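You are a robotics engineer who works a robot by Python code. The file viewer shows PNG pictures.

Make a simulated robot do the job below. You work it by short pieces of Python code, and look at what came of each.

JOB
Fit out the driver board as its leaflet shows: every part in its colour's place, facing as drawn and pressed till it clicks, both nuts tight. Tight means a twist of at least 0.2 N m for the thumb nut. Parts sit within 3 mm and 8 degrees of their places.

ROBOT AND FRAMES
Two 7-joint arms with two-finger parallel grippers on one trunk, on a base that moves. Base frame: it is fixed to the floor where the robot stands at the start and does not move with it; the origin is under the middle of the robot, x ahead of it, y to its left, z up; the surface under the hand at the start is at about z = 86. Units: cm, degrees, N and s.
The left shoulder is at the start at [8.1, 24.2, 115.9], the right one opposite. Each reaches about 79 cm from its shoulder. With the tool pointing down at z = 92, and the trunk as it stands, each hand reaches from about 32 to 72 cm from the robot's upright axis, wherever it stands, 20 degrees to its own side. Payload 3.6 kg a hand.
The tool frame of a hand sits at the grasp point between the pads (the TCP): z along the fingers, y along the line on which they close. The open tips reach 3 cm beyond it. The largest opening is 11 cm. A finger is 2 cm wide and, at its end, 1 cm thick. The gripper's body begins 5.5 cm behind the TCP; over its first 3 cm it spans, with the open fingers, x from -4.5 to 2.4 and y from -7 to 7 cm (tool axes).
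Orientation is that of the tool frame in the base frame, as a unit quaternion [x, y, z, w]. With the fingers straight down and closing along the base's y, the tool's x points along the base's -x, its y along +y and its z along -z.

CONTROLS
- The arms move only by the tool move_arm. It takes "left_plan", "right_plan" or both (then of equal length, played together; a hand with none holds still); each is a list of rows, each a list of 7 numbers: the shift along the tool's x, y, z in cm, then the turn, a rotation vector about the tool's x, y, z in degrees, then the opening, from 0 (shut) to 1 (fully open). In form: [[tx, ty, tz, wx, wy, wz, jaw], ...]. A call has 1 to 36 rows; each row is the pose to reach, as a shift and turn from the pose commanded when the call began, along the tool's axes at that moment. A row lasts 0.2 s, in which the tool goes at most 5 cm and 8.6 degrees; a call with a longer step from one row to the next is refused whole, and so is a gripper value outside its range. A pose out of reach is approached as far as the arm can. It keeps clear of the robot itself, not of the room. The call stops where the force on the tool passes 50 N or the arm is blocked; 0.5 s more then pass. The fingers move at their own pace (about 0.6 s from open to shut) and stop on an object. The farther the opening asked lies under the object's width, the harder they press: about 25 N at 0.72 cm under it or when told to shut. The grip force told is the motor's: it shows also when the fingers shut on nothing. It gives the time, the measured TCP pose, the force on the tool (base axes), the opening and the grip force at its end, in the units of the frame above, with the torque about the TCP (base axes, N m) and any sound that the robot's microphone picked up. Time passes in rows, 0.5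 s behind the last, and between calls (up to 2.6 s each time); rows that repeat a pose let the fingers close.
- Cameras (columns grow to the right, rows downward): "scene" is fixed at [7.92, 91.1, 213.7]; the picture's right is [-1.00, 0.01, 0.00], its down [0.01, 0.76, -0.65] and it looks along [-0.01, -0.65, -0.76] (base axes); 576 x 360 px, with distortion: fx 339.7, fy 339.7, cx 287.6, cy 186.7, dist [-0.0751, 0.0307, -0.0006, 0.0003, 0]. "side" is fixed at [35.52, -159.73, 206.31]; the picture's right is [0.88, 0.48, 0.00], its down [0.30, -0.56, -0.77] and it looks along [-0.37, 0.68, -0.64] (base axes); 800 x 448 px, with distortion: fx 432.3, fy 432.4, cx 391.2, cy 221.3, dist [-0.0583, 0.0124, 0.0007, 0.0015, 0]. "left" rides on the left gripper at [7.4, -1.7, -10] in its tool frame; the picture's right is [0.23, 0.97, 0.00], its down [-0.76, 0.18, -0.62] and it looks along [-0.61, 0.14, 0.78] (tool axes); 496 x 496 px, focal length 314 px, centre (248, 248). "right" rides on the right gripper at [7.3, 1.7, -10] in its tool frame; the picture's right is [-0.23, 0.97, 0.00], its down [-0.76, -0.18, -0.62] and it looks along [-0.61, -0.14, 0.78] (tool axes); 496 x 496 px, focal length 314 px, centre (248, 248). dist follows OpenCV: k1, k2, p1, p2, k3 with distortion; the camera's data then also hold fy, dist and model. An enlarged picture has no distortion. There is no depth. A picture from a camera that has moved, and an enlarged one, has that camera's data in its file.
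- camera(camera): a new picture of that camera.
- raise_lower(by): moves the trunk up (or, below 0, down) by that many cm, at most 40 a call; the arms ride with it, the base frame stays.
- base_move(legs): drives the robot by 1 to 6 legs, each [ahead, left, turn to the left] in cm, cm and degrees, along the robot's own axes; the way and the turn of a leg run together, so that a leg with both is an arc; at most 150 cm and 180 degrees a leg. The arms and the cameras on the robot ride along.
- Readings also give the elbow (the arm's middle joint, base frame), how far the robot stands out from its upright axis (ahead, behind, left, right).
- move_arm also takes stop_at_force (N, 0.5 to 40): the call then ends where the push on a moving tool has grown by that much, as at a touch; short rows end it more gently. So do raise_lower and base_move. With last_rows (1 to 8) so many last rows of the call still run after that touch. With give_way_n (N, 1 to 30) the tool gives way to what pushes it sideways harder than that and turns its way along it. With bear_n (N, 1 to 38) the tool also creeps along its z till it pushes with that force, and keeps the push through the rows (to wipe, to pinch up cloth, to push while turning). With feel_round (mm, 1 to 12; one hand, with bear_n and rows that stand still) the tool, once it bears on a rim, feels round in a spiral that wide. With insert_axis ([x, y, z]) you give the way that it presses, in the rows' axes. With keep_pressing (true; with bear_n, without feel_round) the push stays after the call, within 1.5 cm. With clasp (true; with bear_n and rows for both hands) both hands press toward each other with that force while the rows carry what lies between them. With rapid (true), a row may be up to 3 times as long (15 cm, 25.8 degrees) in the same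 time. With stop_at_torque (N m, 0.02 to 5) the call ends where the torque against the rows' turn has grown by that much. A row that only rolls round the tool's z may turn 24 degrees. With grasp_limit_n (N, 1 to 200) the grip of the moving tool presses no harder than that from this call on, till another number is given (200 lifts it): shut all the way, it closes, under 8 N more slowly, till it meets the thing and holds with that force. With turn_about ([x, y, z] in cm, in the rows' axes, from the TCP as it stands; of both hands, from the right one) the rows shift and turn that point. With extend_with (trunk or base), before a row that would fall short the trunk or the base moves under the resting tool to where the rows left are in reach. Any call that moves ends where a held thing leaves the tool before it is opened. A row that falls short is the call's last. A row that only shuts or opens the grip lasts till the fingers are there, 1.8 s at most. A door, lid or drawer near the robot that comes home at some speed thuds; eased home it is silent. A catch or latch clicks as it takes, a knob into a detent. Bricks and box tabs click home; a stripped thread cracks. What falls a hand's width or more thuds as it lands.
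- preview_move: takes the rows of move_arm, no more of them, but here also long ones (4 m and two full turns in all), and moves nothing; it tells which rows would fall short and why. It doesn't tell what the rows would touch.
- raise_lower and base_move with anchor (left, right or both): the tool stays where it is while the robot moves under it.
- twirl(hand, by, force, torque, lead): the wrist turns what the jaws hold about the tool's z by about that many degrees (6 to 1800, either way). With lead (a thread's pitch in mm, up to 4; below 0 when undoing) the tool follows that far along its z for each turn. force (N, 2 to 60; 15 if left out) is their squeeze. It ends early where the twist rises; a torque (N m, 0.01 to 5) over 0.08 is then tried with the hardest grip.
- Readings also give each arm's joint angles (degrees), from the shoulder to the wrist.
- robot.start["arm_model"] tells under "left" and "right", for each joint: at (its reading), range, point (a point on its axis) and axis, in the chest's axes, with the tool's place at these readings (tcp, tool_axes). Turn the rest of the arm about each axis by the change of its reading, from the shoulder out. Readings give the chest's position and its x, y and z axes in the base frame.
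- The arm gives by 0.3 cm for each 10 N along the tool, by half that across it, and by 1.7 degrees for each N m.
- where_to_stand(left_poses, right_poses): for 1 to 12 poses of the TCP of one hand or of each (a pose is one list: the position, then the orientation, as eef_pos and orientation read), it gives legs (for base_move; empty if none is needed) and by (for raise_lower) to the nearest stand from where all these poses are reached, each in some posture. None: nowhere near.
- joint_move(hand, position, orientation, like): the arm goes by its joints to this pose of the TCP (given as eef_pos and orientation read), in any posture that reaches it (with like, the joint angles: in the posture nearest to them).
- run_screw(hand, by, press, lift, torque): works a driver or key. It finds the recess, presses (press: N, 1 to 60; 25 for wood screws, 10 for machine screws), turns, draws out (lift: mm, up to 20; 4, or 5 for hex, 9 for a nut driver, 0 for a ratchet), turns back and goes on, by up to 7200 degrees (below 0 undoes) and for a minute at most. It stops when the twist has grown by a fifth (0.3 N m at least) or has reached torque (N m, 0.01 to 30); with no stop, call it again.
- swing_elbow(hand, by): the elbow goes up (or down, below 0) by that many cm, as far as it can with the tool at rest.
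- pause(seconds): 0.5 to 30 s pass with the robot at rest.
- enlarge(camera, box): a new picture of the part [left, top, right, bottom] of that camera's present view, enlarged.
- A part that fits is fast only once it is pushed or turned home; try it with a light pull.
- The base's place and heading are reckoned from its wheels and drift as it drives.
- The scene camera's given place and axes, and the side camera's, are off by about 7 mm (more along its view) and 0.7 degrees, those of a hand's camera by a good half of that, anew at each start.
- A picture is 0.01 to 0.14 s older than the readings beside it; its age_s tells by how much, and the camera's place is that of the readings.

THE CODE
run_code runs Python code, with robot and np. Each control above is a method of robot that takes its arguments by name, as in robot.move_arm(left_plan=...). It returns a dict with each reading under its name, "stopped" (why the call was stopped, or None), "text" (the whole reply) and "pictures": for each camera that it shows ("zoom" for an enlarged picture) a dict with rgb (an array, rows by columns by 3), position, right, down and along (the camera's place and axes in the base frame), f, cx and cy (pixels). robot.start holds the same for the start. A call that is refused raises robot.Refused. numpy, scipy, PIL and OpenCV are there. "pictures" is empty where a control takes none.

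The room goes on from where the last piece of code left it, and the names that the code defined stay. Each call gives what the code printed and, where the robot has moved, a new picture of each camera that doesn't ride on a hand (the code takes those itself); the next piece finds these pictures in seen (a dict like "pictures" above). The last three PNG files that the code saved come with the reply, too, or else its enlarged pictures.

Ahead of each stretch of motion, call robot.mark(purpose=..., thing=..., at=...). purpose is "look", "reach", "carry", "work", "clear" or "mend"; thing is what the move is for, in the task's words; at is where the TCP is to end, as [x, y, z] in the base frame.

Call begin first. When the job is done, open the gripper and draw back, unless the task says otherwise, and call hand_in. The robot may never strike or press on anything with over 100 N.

Request:
begin()

```text
The code runs in /workdir/runs/start0.
t: 0.0
left_eef_pos: [47.68, 16.3, 117.04]
left_orientation: [-0.001, 1.0, 0.0, 0.001]
left_ft_force: [1.0, -0.3, 0.2]
left_moment: [0.01, 0.01, 0.01]
left_width: 11.01
left_finger_force: 0.0
left_joint angles: [133.4, 34.4, -98.8, 94.5, 160.2, -121.7, 102.0]
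left_elbow: [31.35, 39.38, 130.32]
right_eef_pos: [34.51, -22.38, 119.72]
right_orientation: [0.0, 1.0, 0.0, 0.0]
right_ft_force: [0.3, -0.2, -0.4]
right_moment: [-0.01, -0.02, 0.0]
right_width: 11.05
right_finger_force: 0.1
right_joint angles: [132.7, 53.2, -80.4, 120.2, -107.4, 140.4, -159.1]
right_elbow: [25.73, -47.58, 127.5]
trunk travel left (down, up): [-27.5, 48.8]
robot x, y, heading: [0.16, 0.16, 0.1]
stands out: [53.1, 27.0, 46.3, 54.0]
chest position: [6.22, 0.11, 116.22]
chest axes: [[0.9852, 0.0, -0.1713], [0.0, 1.0, 0.0], [0.1713, 0.0, 0.9852]]
at 0 s; pictures: scene, side
```

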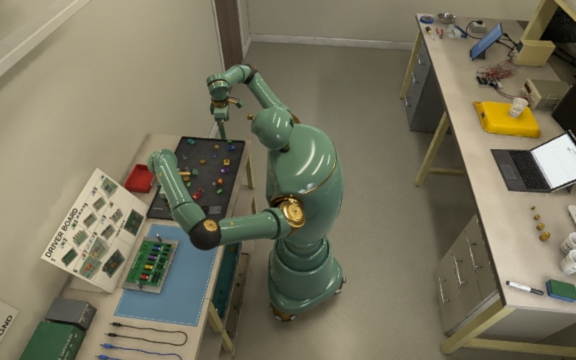

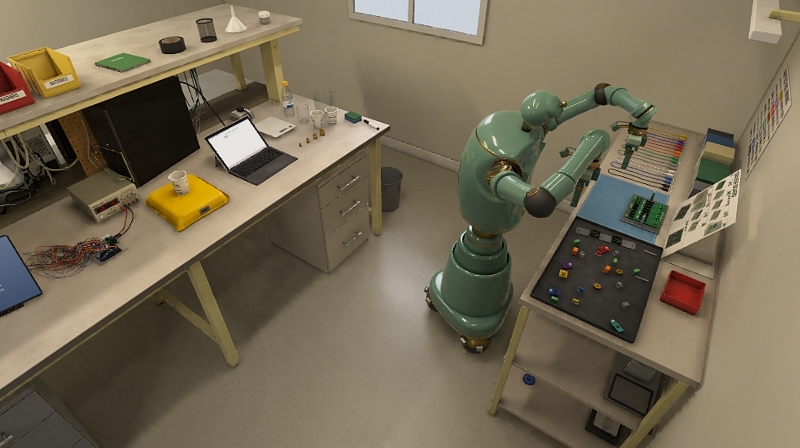

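```python
from PIL import Image
import cv2, json
def save(p,name,scale=1):
    im=Image.fromarray(np.asarray(p['rgb']).astype(np.uint8))
    if scale!=1: im=im.resize((int(im.width*scale),int(im.height*scale)),Image.LANCZOS)
    im.save(name)
print(robot.start.keys())
r=robot.enlarge(camera='scene',box=[35,160,160,300]); print(r['text']); save(r['pictures']['zoom'],'a.png')
print({k:v for k,v in r['pictures']['zoom'].items() if k!='rgb'}, r['pictures']['zoom']['rgb'].shape)
L0=robot.camera(camera='left')['pictures']['left']; save(L0,'b.png',2)
R0=robot.camera(camera='right')['pictures']['right']; save(R0,'c.png',2)
print({k:v for k,v in L0.items() if k!='rgb'})
```

```text
dict_keys(['stopped', 'text', 't', 'left_eef_pos', 'left_orientation', 'left_ft_force', 'left_moment', 'left_width', 'left_finger_force', 'left_joint angles', 'left_elbow', 'right_eef_pos', 'right_orientation', 'right_ft_force', 'right_moment', 'right_width', 'right_finger_force', 'right_joint angles', 'right_elbow', 'trunk travel left (down, up)', 'robot x, y, heading', 'stands out', 'chest position', 'chest axes', 'pictures', 'arm_model'])
2.46 times; it has an f, cx and cy of its own
{'position': array([  7.92,  91.1 , 213.7 ]), 'right': array([-0.9999,  0.0118,  0.    ]), 'down': array([ 0.009 ,  0.7606, -0.6491]), 'along': array([-0.0077, -0.6491, -0.7607]), 'f': 836.5, 'cx': 770.5, 'cy': 67.7, 'age_s': 0.111} (358, 576, 3)
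{'position': array([ 40.33,  14.47, 127.08]), 'right': array([-2.286e-01,  9.735e-01,  2.000e-04]), 'down': array([0.7611, 0.1785, 0.6236]), 'along': array([ 0.607 ,  0.1427, -0.7818]), 'f': 314.0, 'cx': 248.0, 'cy': 248.0, 'age_s': 0.095}
at 0 s; pictures: a.png, b.png, c.png
```

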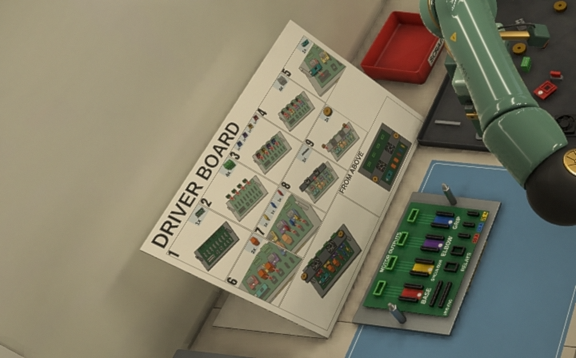

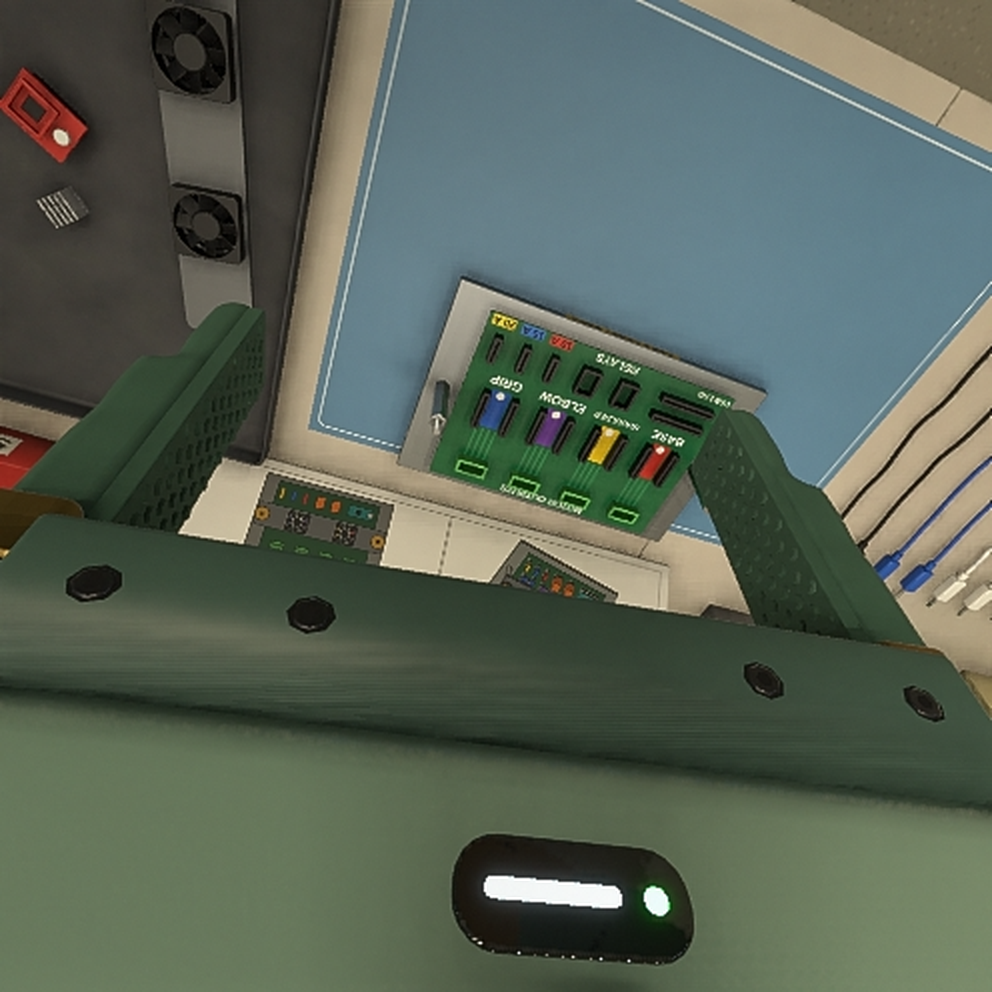

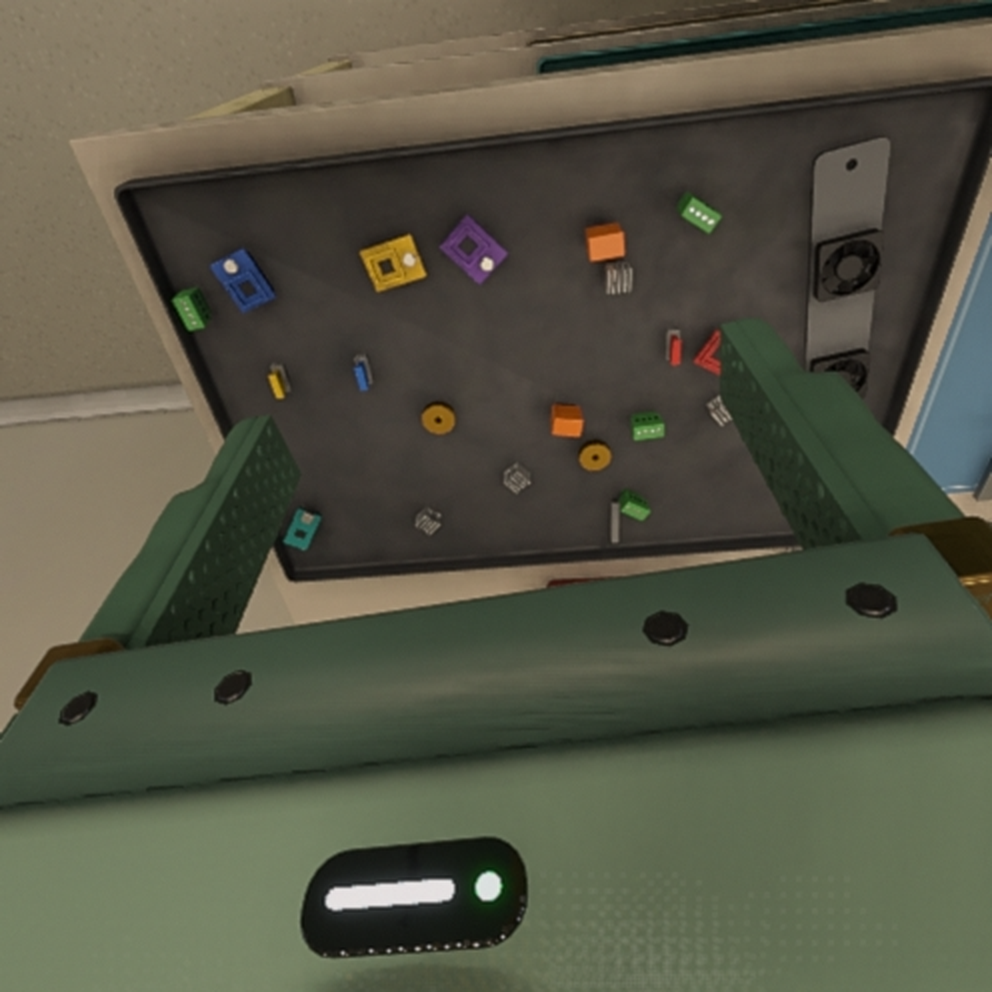

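```python
def zoom(cam,box):
    r=robot.enlarge(camera=cam,box=box); return r['pictures']['zoom']
def mosaic(cam,x0,y0,nx,ny,w,h):
    # reproject enlarged tiles into one undistorted pinhole picture
    tiles=[zoom(cam,[x0+i*w,y0+j*h,x0+(i+1)*w,y0+(j+1)*h]) for j in range(ny) for i in range(nx)]
    return tiles
Z=[zoom('scene',b) for b in ([62,165,158,225],[38,205,134,265],[62,205,158,265],[38,240,134,300])]
for z in Z: print(z['f'],z['cx'],z['cy'],z['rgb'].shape)
def rayw(p,u,v):
    d=np.asarray(p['along'])+np.asarray(p['right'])*(u-p['cx'])/p['f']+np.asarray(p['down'])*(v-p['cy'])/p.get('fy',p['f'])
    return d/np.linalg.norm(d)
def stitch(Z,f=None):
    f=f or Z[0]['f']
    xs=[];ys=[]
    for z in Z:
        h,w=z['rgb'].shape[:2]
        xs+= [(0-z['cx'])/z['f']*f,(w-z['cx'])/z['f']*f]; ys+=[(0-z['cy'])/z['f']*f,(h-z['cy'])/z['f']*f]
    x0,y0=min(xs),min(ys); W=int(max(xs)-x0);H=int(max(ys)-y0)
    out=np.zeros((H,W,3),np.float32);wt=np.zeros((H,W,1),np.float32)
    for z in Z:
        s=f/z['f']; M=np.array([[s,0,-z['cx']*s-x0],[0,s,-z['cy']*s-y0]])
        out+=cv2.warpAffine(z['rgb'].astype(np.float32),M,(W,H),flags=cv2.INTER_LINEAR)
        wt+=cv2.warpAffine(np.ones(z['rgb'].shape[:2],np.float32),M,(W,H),flags=cv2.INTER_LINEAR)[...,None]
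    p=dict(Z[0]);p.update(rgb=(out/np.maximum(wt,1e-3)).clip(0,255).astype(np.uint8),f=f,cx=-x0,cy=-y0)
    return p
S=stitch(Z); save(S,'a.png',1.5); print(S['rgb'].shape,S['cx'],S['cy'])
```

```text
1926.6 1318.9 129.9 (358, 576, 3)
1898.8 1447.7 -100.6 (358, 576, 3)
1918.4 1316.2 -101.9 (358, 576, 3)
1890.8 1445.5 -300.3 (358, 576, 3)
(800, 729, 3) 1472.868785699175 129.9
at 0 s; pictures: a.png
```

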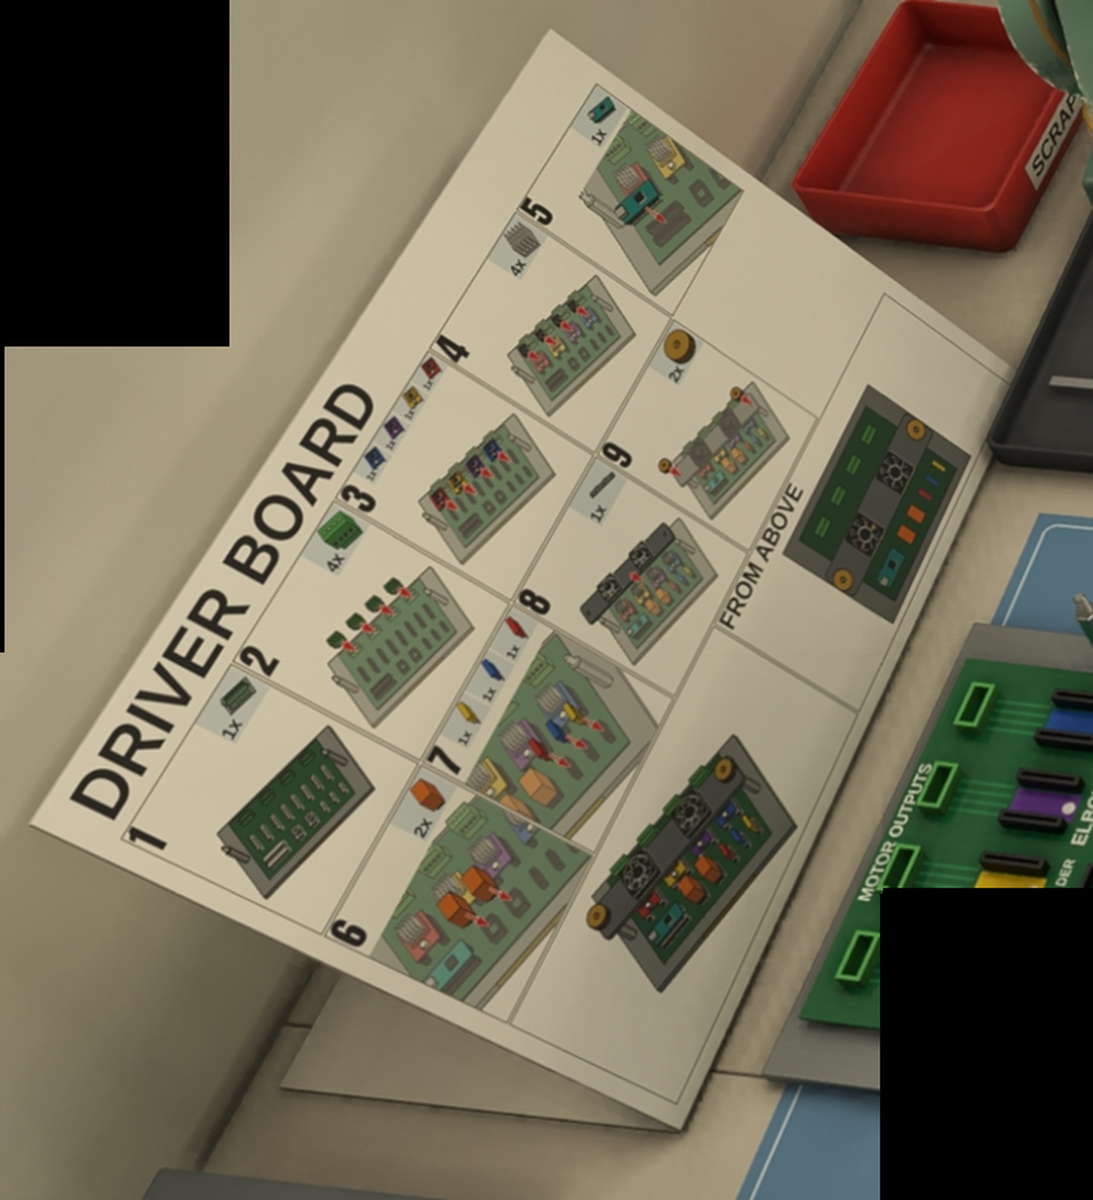

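```python
src=np.float32([[30,825],[551,30],[1009,366],[683,1131]])/1.5
Wd,Hd=1800,1250
Hm=cv2.getPerspectiveTransform(src,np.float32([[0,0],[Wd,0],[Wd,Hd],[0,Hd]]))
LF=cv2.warpPerspective(S['rgb'],Hm,(Wd,Hd),flags=cv2.INTER_CUBIC)
Image.fromarray(LF).save('a.png')
z=zoom('side',[655,165,755,260]); save(z,'b.png',1.5); print(z['f'],z['rgb'].shape)
```

```text
1968.7 (448, 800, 3)
at 0 s; pictures: a.png, b.png
```

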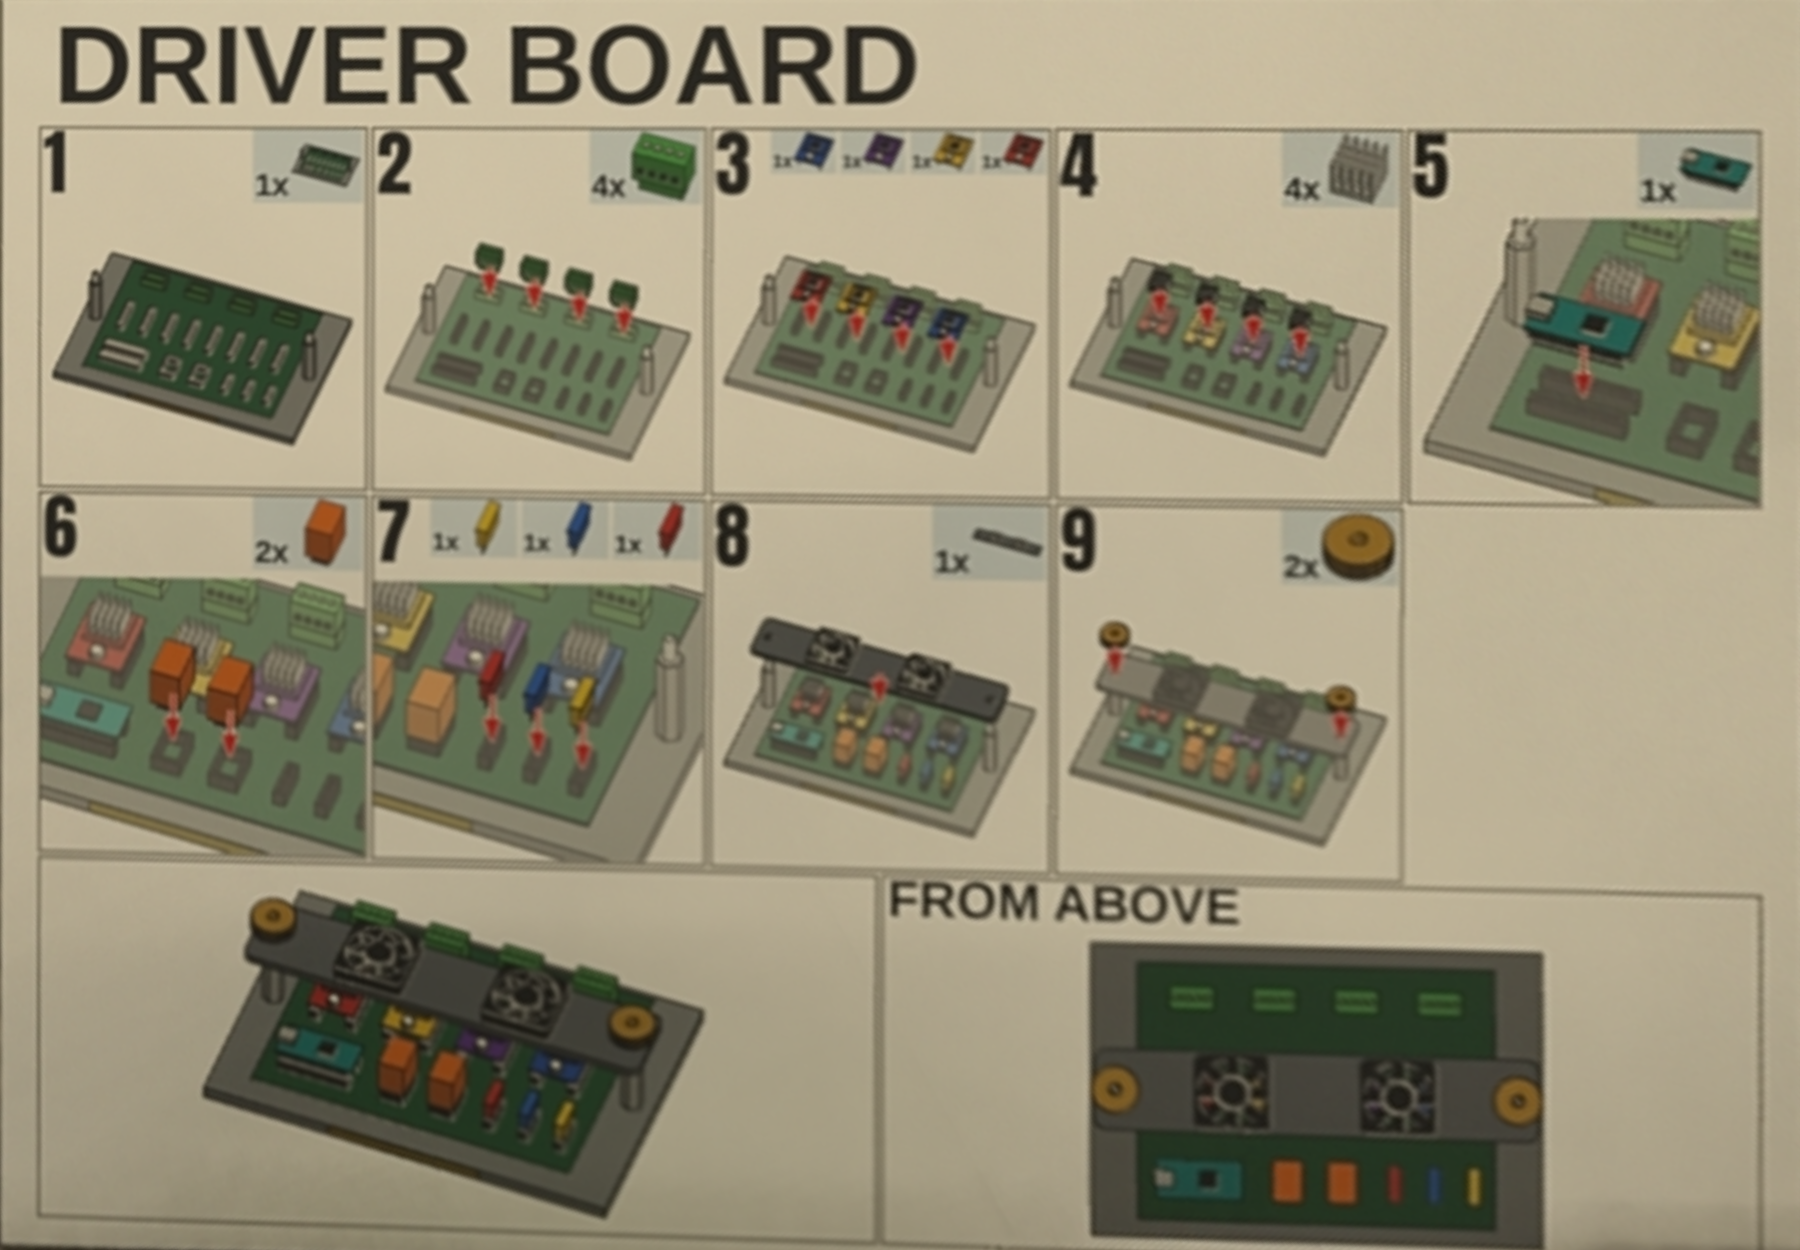

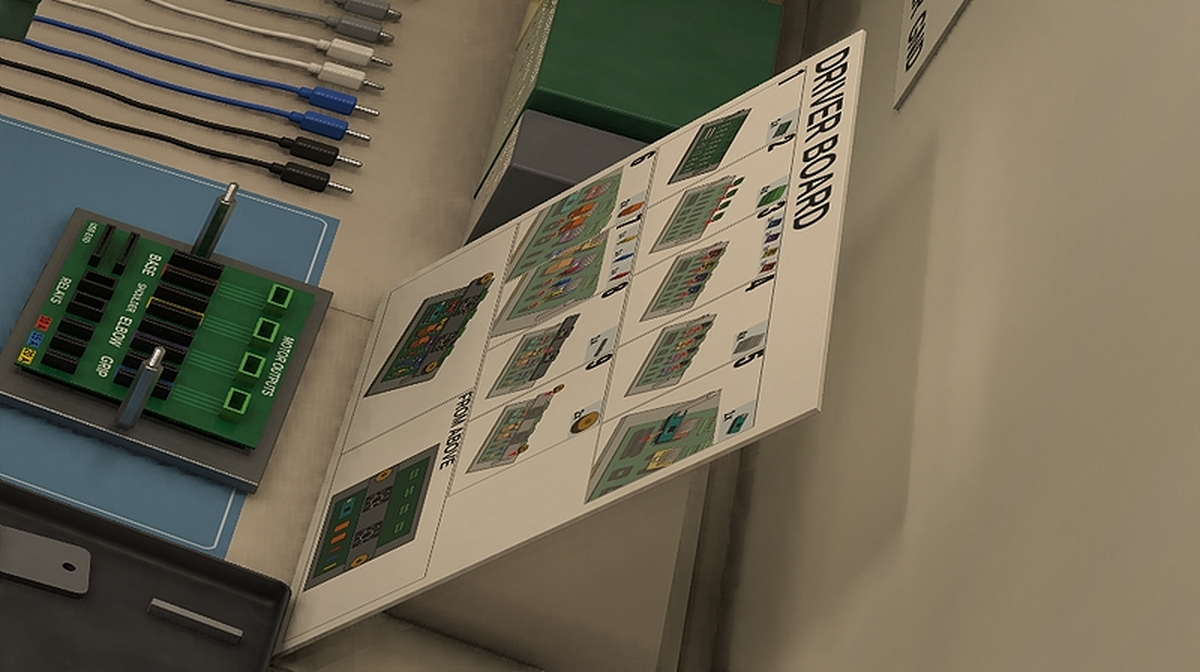

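```python
def tiles(cam,x0,y0,x1,y1,w,h=None,ov=4):
    h=h or w
    nx=max(1,int(np.ceil((x1-x0-ov)/(w-ov)))); ny=max(1,int(np.ceil((y1-y0-ov)/(h-ov))))
    xs=np.linspace(x0,x1-w,nx) if nx>1 else [(x0+x1-w)/2]; ys=np.linspace(y0,y1-h,ny) if ny>1 else [(y0+y1-h)/2]
    return stitch([zoom(cam,[int(x),int(y),int(x)+w,int(y)+h]) for y in ys for x in xs])
B0=tiles('left',190,128,390,292,83); save(B0,'a.png',1.3); print(B0['f'],B0['rgb'].shape,B0['cx'],B0['cy'])
T0=tiles('right',60,50,470,300,124); save(T0,'b.png'); print(T0['f'],T0['rgb'].shape,T0['cx'],T0['cy'])
T0l=tiles('left',0,0,170,200,124); save(T0l,'c.png'); print(T0l['f'],T0l['rgb'].shape,T0l['cx'],T0l['cy'])
```

```text
1876.6 (980, 1195, 3) 346.6 717.1
1256.1 (1000, 1640, 3) 752.0 792.0
1256.1 (800, 680, 3) 992.0 992.0
at 0 s; pictures: a.png, b.png, c.png
```

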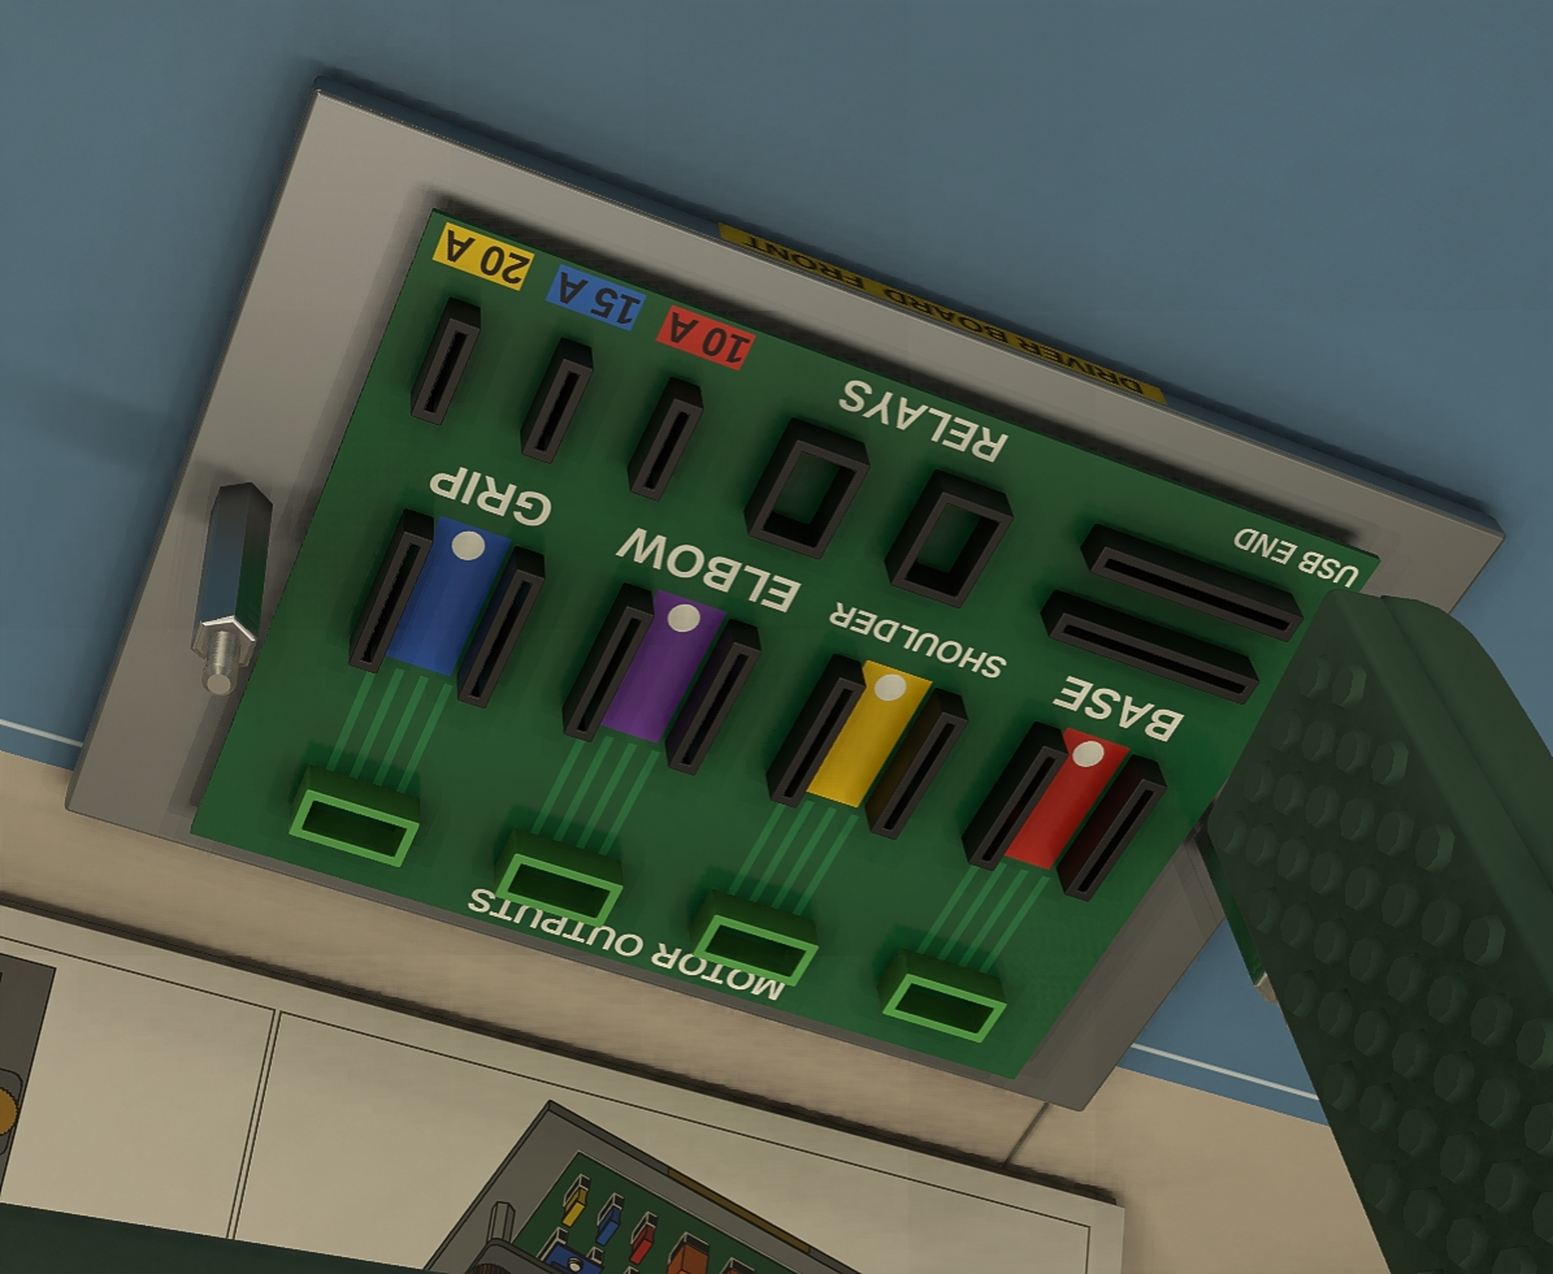

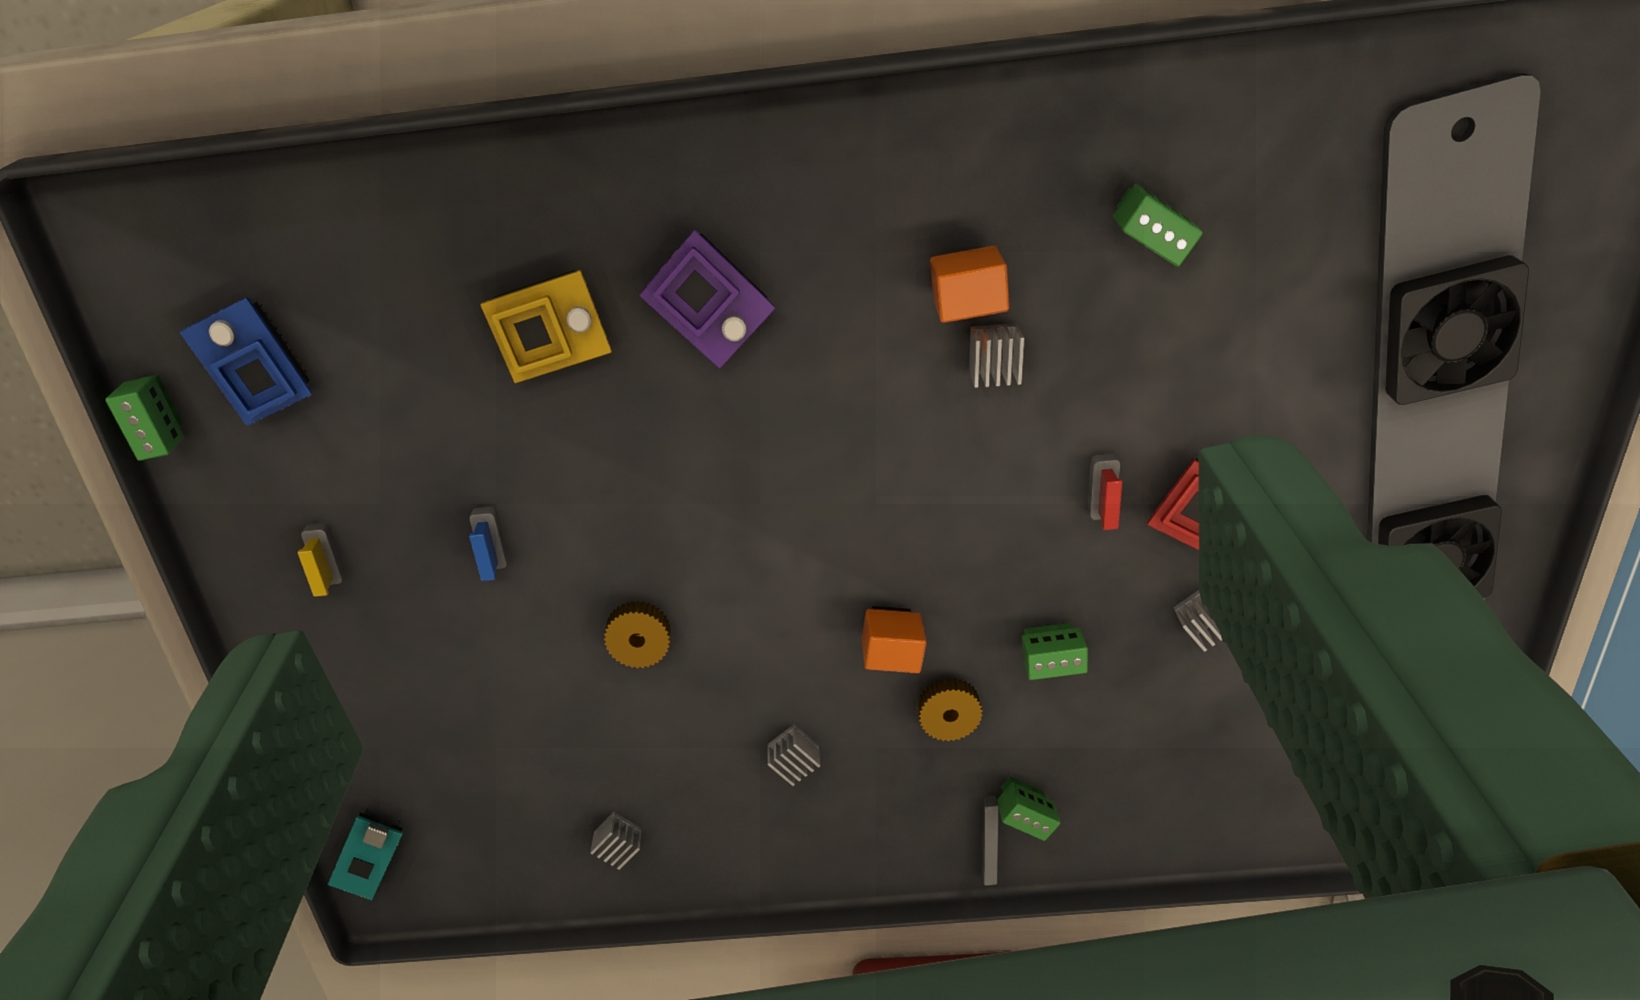

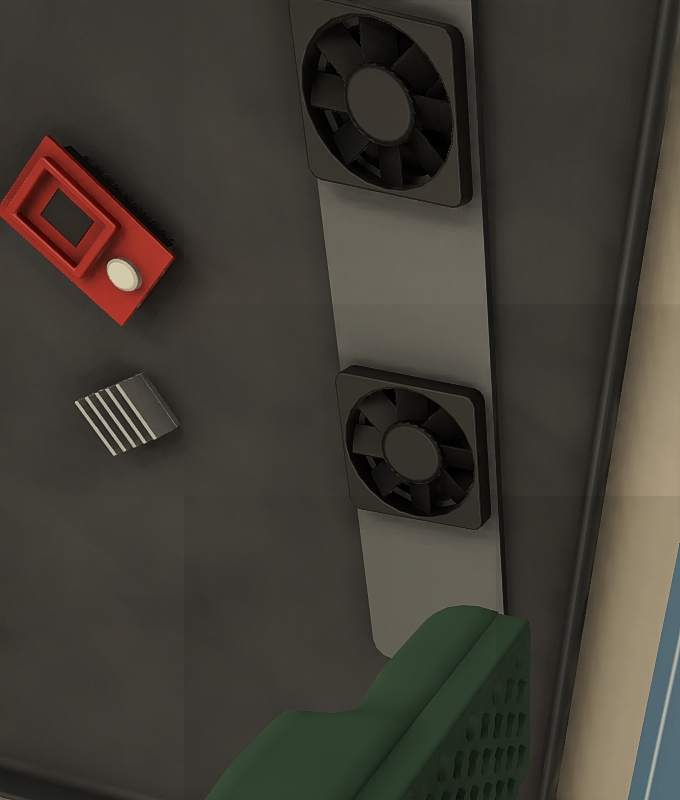

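```python
ST=tiles('side',525,185,680,345,134,75); save(ST,'a.png',1.5); print(ST['f'],ST['rgb'].shape,ST['cx'],ST['cy'])
SC=tiles('scene',115,130,250,300,96,60); save(SC,'b.png',1.5); print(SC['f'],SC['rgb'].shape,SC['cx'],SC['cy'])
```

```text
2496.3 (953, 934, 3) -776.0 219.19271971927557
1972.6 (1012, 815, 3) 1030.4156549520767 336.9
at 0 s; pictures: a.png, b.png
```

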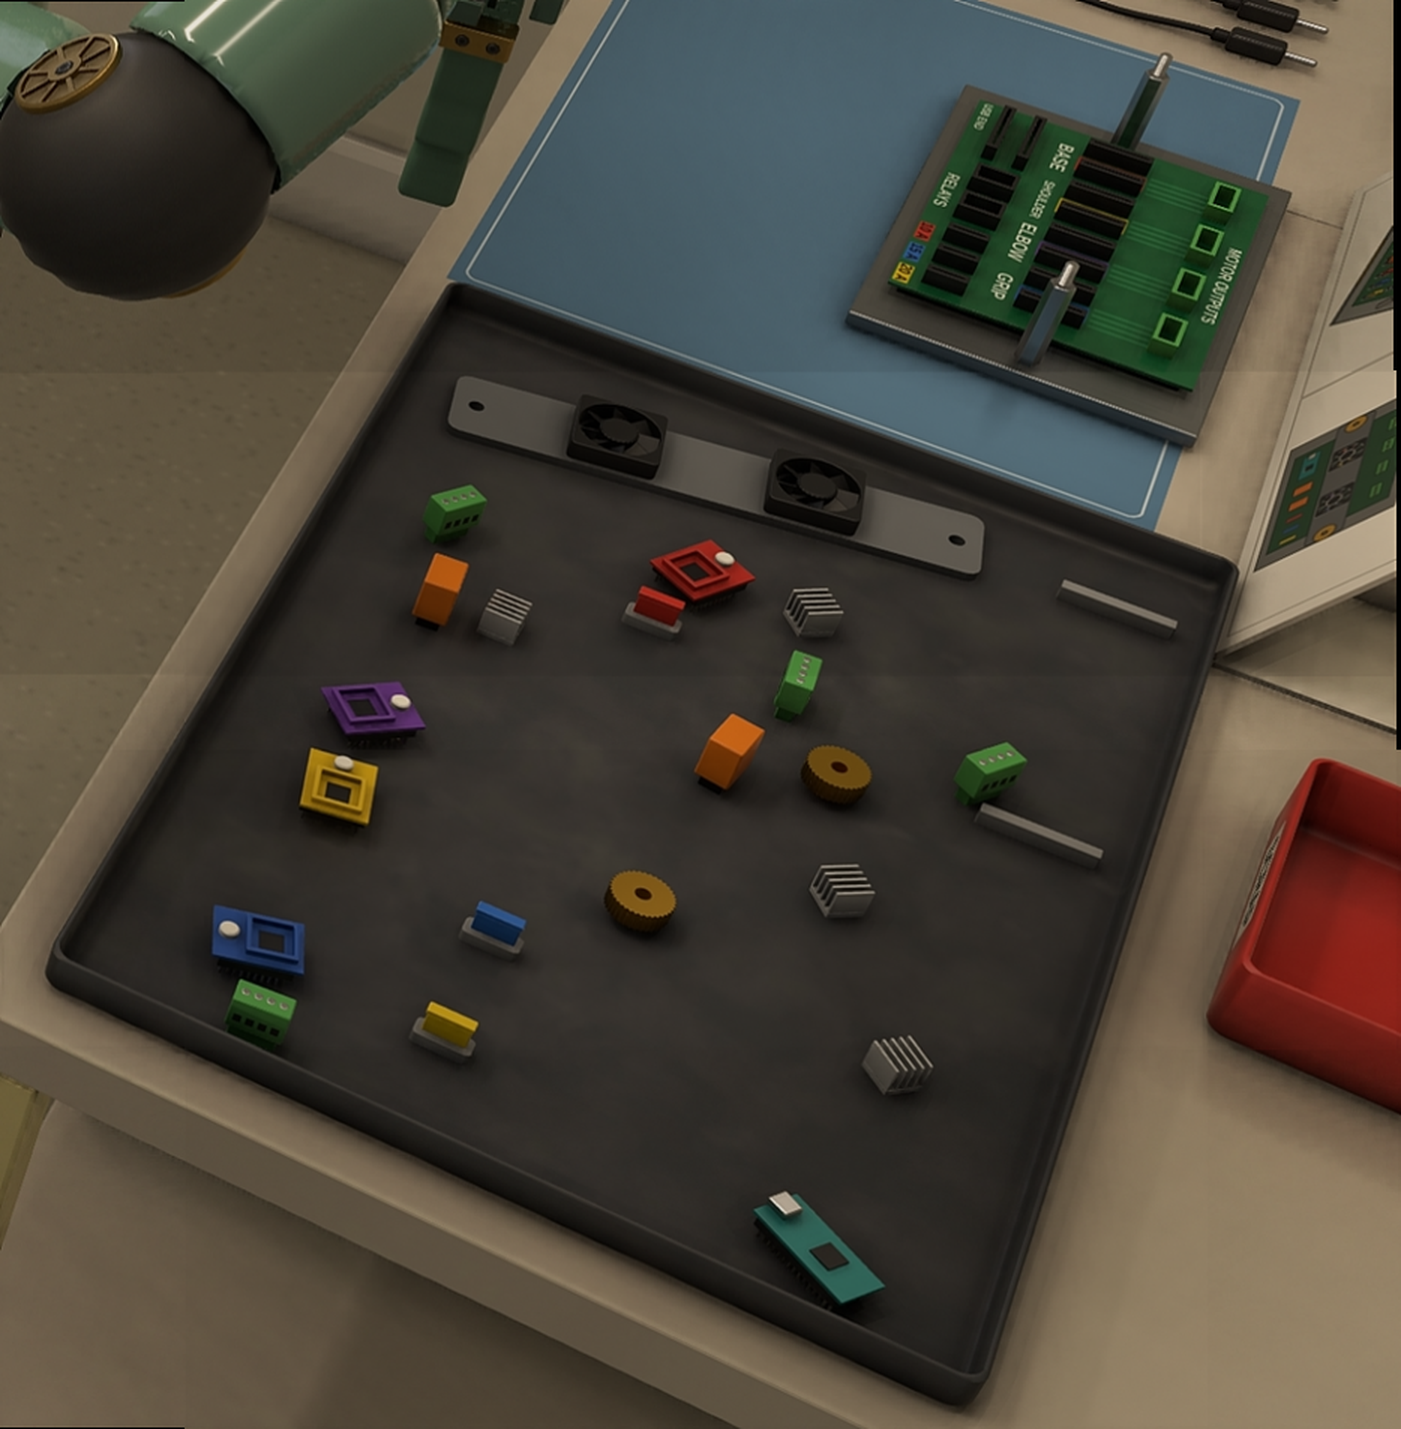

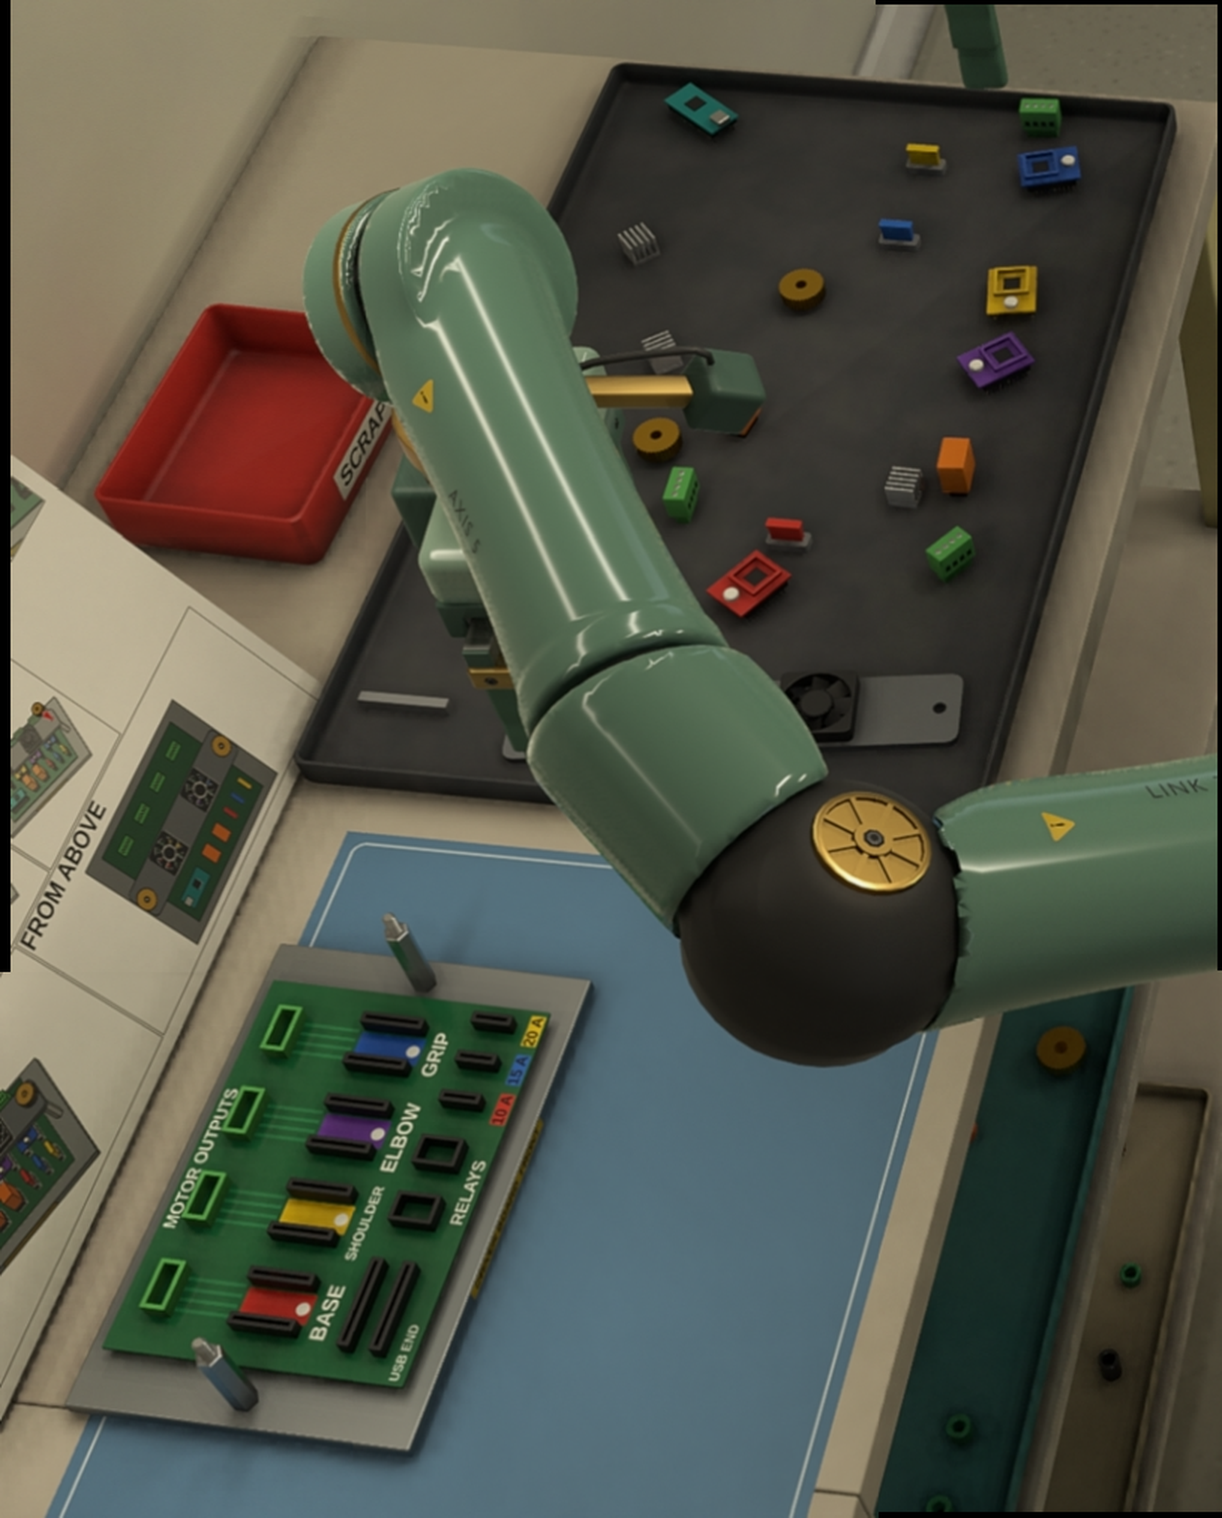

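```python
from scipy.spatial.transform import Rotation as Rot
from scipy.optimize import least_squares
np.set_printoptions(precision=3,suppress=True,linewidth=160)
def Rc(p):
    M=np.stack([p['right'],p['down'],p['along']],1).astype(float); U,_,Vt=np.linalg.svd(M); return U@Vt
def nrm(p,u,v,s=1):  # displayed px -> normalised
    return np.array([((u+.5)/s-.5-p['cx'])/p['f'],((v+.5)/s-.5-p['cy'])/p['f']])
obs=[]
def add(cam,p,s,d):
    for k,(u,v) in d.items(): obs.append((cam,k,nrm(p,u,v,s)))
add('left',B0,1.3,dict(pFR=(317,92),pFL=(1504,535),pBL=(1083,1110),pBR=(66,806),cFR=(434,209),cFL=(1379,557),cBL=(1017,1078),cBR=(191,832),dB=(468,545),dP=(683,617),dY=(890,686),dR=(1087,753),sR=(219,684)))
add('scene',SC,1.5,dict(pFR=(591,980),pFL=(411,1449),pBL=(67,1406),pBR=(282,944),cFR=(550,1013),cFL=(403,1386),cBL=(104,1347),cBR=(274,981),dB=(413,1051),dP=(377,1134),dY=(341,1220),dR=(303,1309),sR=(390,917),sL=(200,1343),kB=(1068,160),kY=(1011,301),kP=(976,365),kR=(731,593),n1=(801,285),n2=(656,435),h1=(939,708)))
add('side',ST,1.5,dict(pFR=(847,313),pFL=(967,86),pBL=(1291,191),pBR=(1195,436),cFR=(889,283),cBR=(1191,388),cBL=(1268,196),cFL=(980,99),sR=(1070,265),sL=(1166,58),kB=(229,929),kY=(344,763),kP=(401,702),kR=(724,558),n1=(642,893),n2=(839,768),h1=(476,405),h2=(957,540)))
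add('right',T0,1,dict(kB=(221,333),kY=(579,320),kP=(734,329),n1=(637,640),n2=(951,715),h1=(1463,129)))
add('left',T0l,1,dict(kR=(124,274)))
cams0={'left':B0,'scene':SC,'side':ST,'right':T0}
def tri(rays):
    A=np.zeros((3,3));b=np.zeros(3)
    for o,d in rays:
        d=d/np.linalg.norm(d);P=np.eye(3)-np.outer(d,d);A+=P;b+=P@o
    return np.linalg.solve(A,b)
names=[k for k in dict.fromkeys(o[1] for o in obs) if sum(o[1]==k for o in obs)>1]
X0={k:tri([(cams0[c]['position'],Rc(cams0[c])@np.r_[n,1]) for c,kk,n in obs if kk==k]) for k in names}
cn=list(cams0)
def res(x):
    r=[]
    for c,k,n in obs:
        if k not in names: continue
        i=cn.index(c);d=x[6*i:6*i+6];X=x[24+3*names.index(k):][:3]
        R=Rot.from_rotvec(d[3:]).as_matrix()@Rc(cams0[c]);q=R.T@(X-cams0[c]['position']-d[:3])
        r+=list((q[:2]/q[2]-n)/0.0007)
    for i,c in enumerate(cn):
        s=1 if c in('scene','side') else .55
        r+=list(x[6*i:6*i+3]/(.5*s))+list(x[6*i+3:6*i+6]/np.radians(.5*s))
    Z=lambda k:x[24+3*names.index(k)+2]
    for g in (['pFR','pFL','pBL','pBR'],['cFR','cFL','cBL','cBR','dB','dP','dY','dR'],['kB','kY','kP','kR'],['n1','n2'],['sR','sL']):
        m=np.mean([Z(k) for k in g]); r+=[(Z(k)-m)/.03 for k in g]
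    return np.array(r)
sol=least_squares(res,np.r_[np.zeros(24),np.concatenate([X0[k] for k in names])])
print(np.sqrt(np.mean(sol.fun**2)))
for i,c in enumerate(cn): print(c,sol.x[6*i:6*i+3],np.degrees(sol.x[6*i+3:6*i+6]))
XA={k:sol.x[24+3*i:27+3*i] for i,k in enumerate(names)}
for k in names: print(k,XA[k],X0[k])
print(json.dumps(robot.start['arm_model']['right'],default=lambda a:np.asarray(a).tolist()))
```

```text
0.36089150214376803
left [ 0.113  0.041 -0.083] [ 0.196 -0.051 -0.21 ]
scene [ 0.282  0.001 -0.345] [ 0.898 -0.148  0.306]
side [ 0.153 -0.174 -0.027] [-0.299 -0.039  0.038]
right [-0.245  0.011  0.195] [-0.053  0.069  0.227]
pFR [55.223 15.745 85.885] [54.264 14.779 88.263]
pFL [58.502 39.496 85.885] [57.523 37.869 88.202]
pBL [74.331 37.375 85.884] [73.029 35.9   88.071]
pBR [70.982 13.532 85.886] [69.783 12.643 88.114]
cFR [56.468 18.055 86.718] [55.568 17.03  89.067]
cFL [59.106 36.93  86.721] [58.098 35.389 89.119]
cBL [73.048 35.083 86.728] [71.762 33.607 88.926]
cBR [70.429 16.129 86.725] [69.193 15.191 88.97 ]
dB [62.678 20.116 86.723] [60.421 19.458 90.779]
dP [63.294 24.498 86.72 ] [61.258 23.531 90.261]
dY [63.896 28.895 86.72 ] [61.999 27.68  89.886]
dR [64.523 33.267 86.721] [62.739 31.857 89.577]
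sR [63.302 15.87  91.996] [62.158 14.922 94.166]
sL [66.283 37.161 91.984] [65.403 35.432 94.1  ]
kB [ 36.971 -41.196  86.901] [ 36.344 -41.503  89.228]
kY [ 39.245 -29.264  86.906] [ 38.509 -29.801  89.501]
kP [ 40.695 -24.259  86.904] [ 39.931 -24.936  89.533]
kR [51.999 -7.62  86.905] [51.29  -8.171 88.893]
n1 [ 51.802 -30.88   86.758] [ 50.802 -31.43   89.252]
n2 [ 58.219 -19.14   86.754] [ 57.085 -20.072  89.244]
h1 [40.056 -0.617 85.952] [39.371 -2.065 88.549]
{"at": [132.67, 53.22, -80.39, 120.21, -107.43, 140.44, -159.14], "range": [[-66.0, 170.0], [-23.0, 147.0], [-147.0, 147.0], [2.0, 144.0], [-164.0, 164.0], [-164.0, 164.0], [-172.0, 172.0]], "point": [[1.93, -17.36, 0.02], [1.93, -24.17, 0.02], [6.05, -31.66, 3.82], [17.03, -47.43, 14.61], [20.5, -40.17, 19.96], [24.07, -22.29, 27.09], [25.01, -22.29, 21.68]], "axis": [[0.0, -1.0, 0.0], [0.6782, 0.0, -0.7349], [0.44, -0.8009, 0.4061], [-0.7669, -0.0999, 0.634], [0.1823, 0.9132, 0.3645], [-0.2182, 0.8091, -0.5457], [0.1713, -0.0001, -0.9852]], "slides": [false, false, false, false, false, false, false], "tcp": [27.32, -22.29, 8.37], "tool_axes": [[-0.9852, -0.0001, -0.1713], [-0.0001, 1.0, -0.0001], [0.1713, -0.0001, -0.9852]]}
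at 0 s; pictures: none, as the robot has not moved
```

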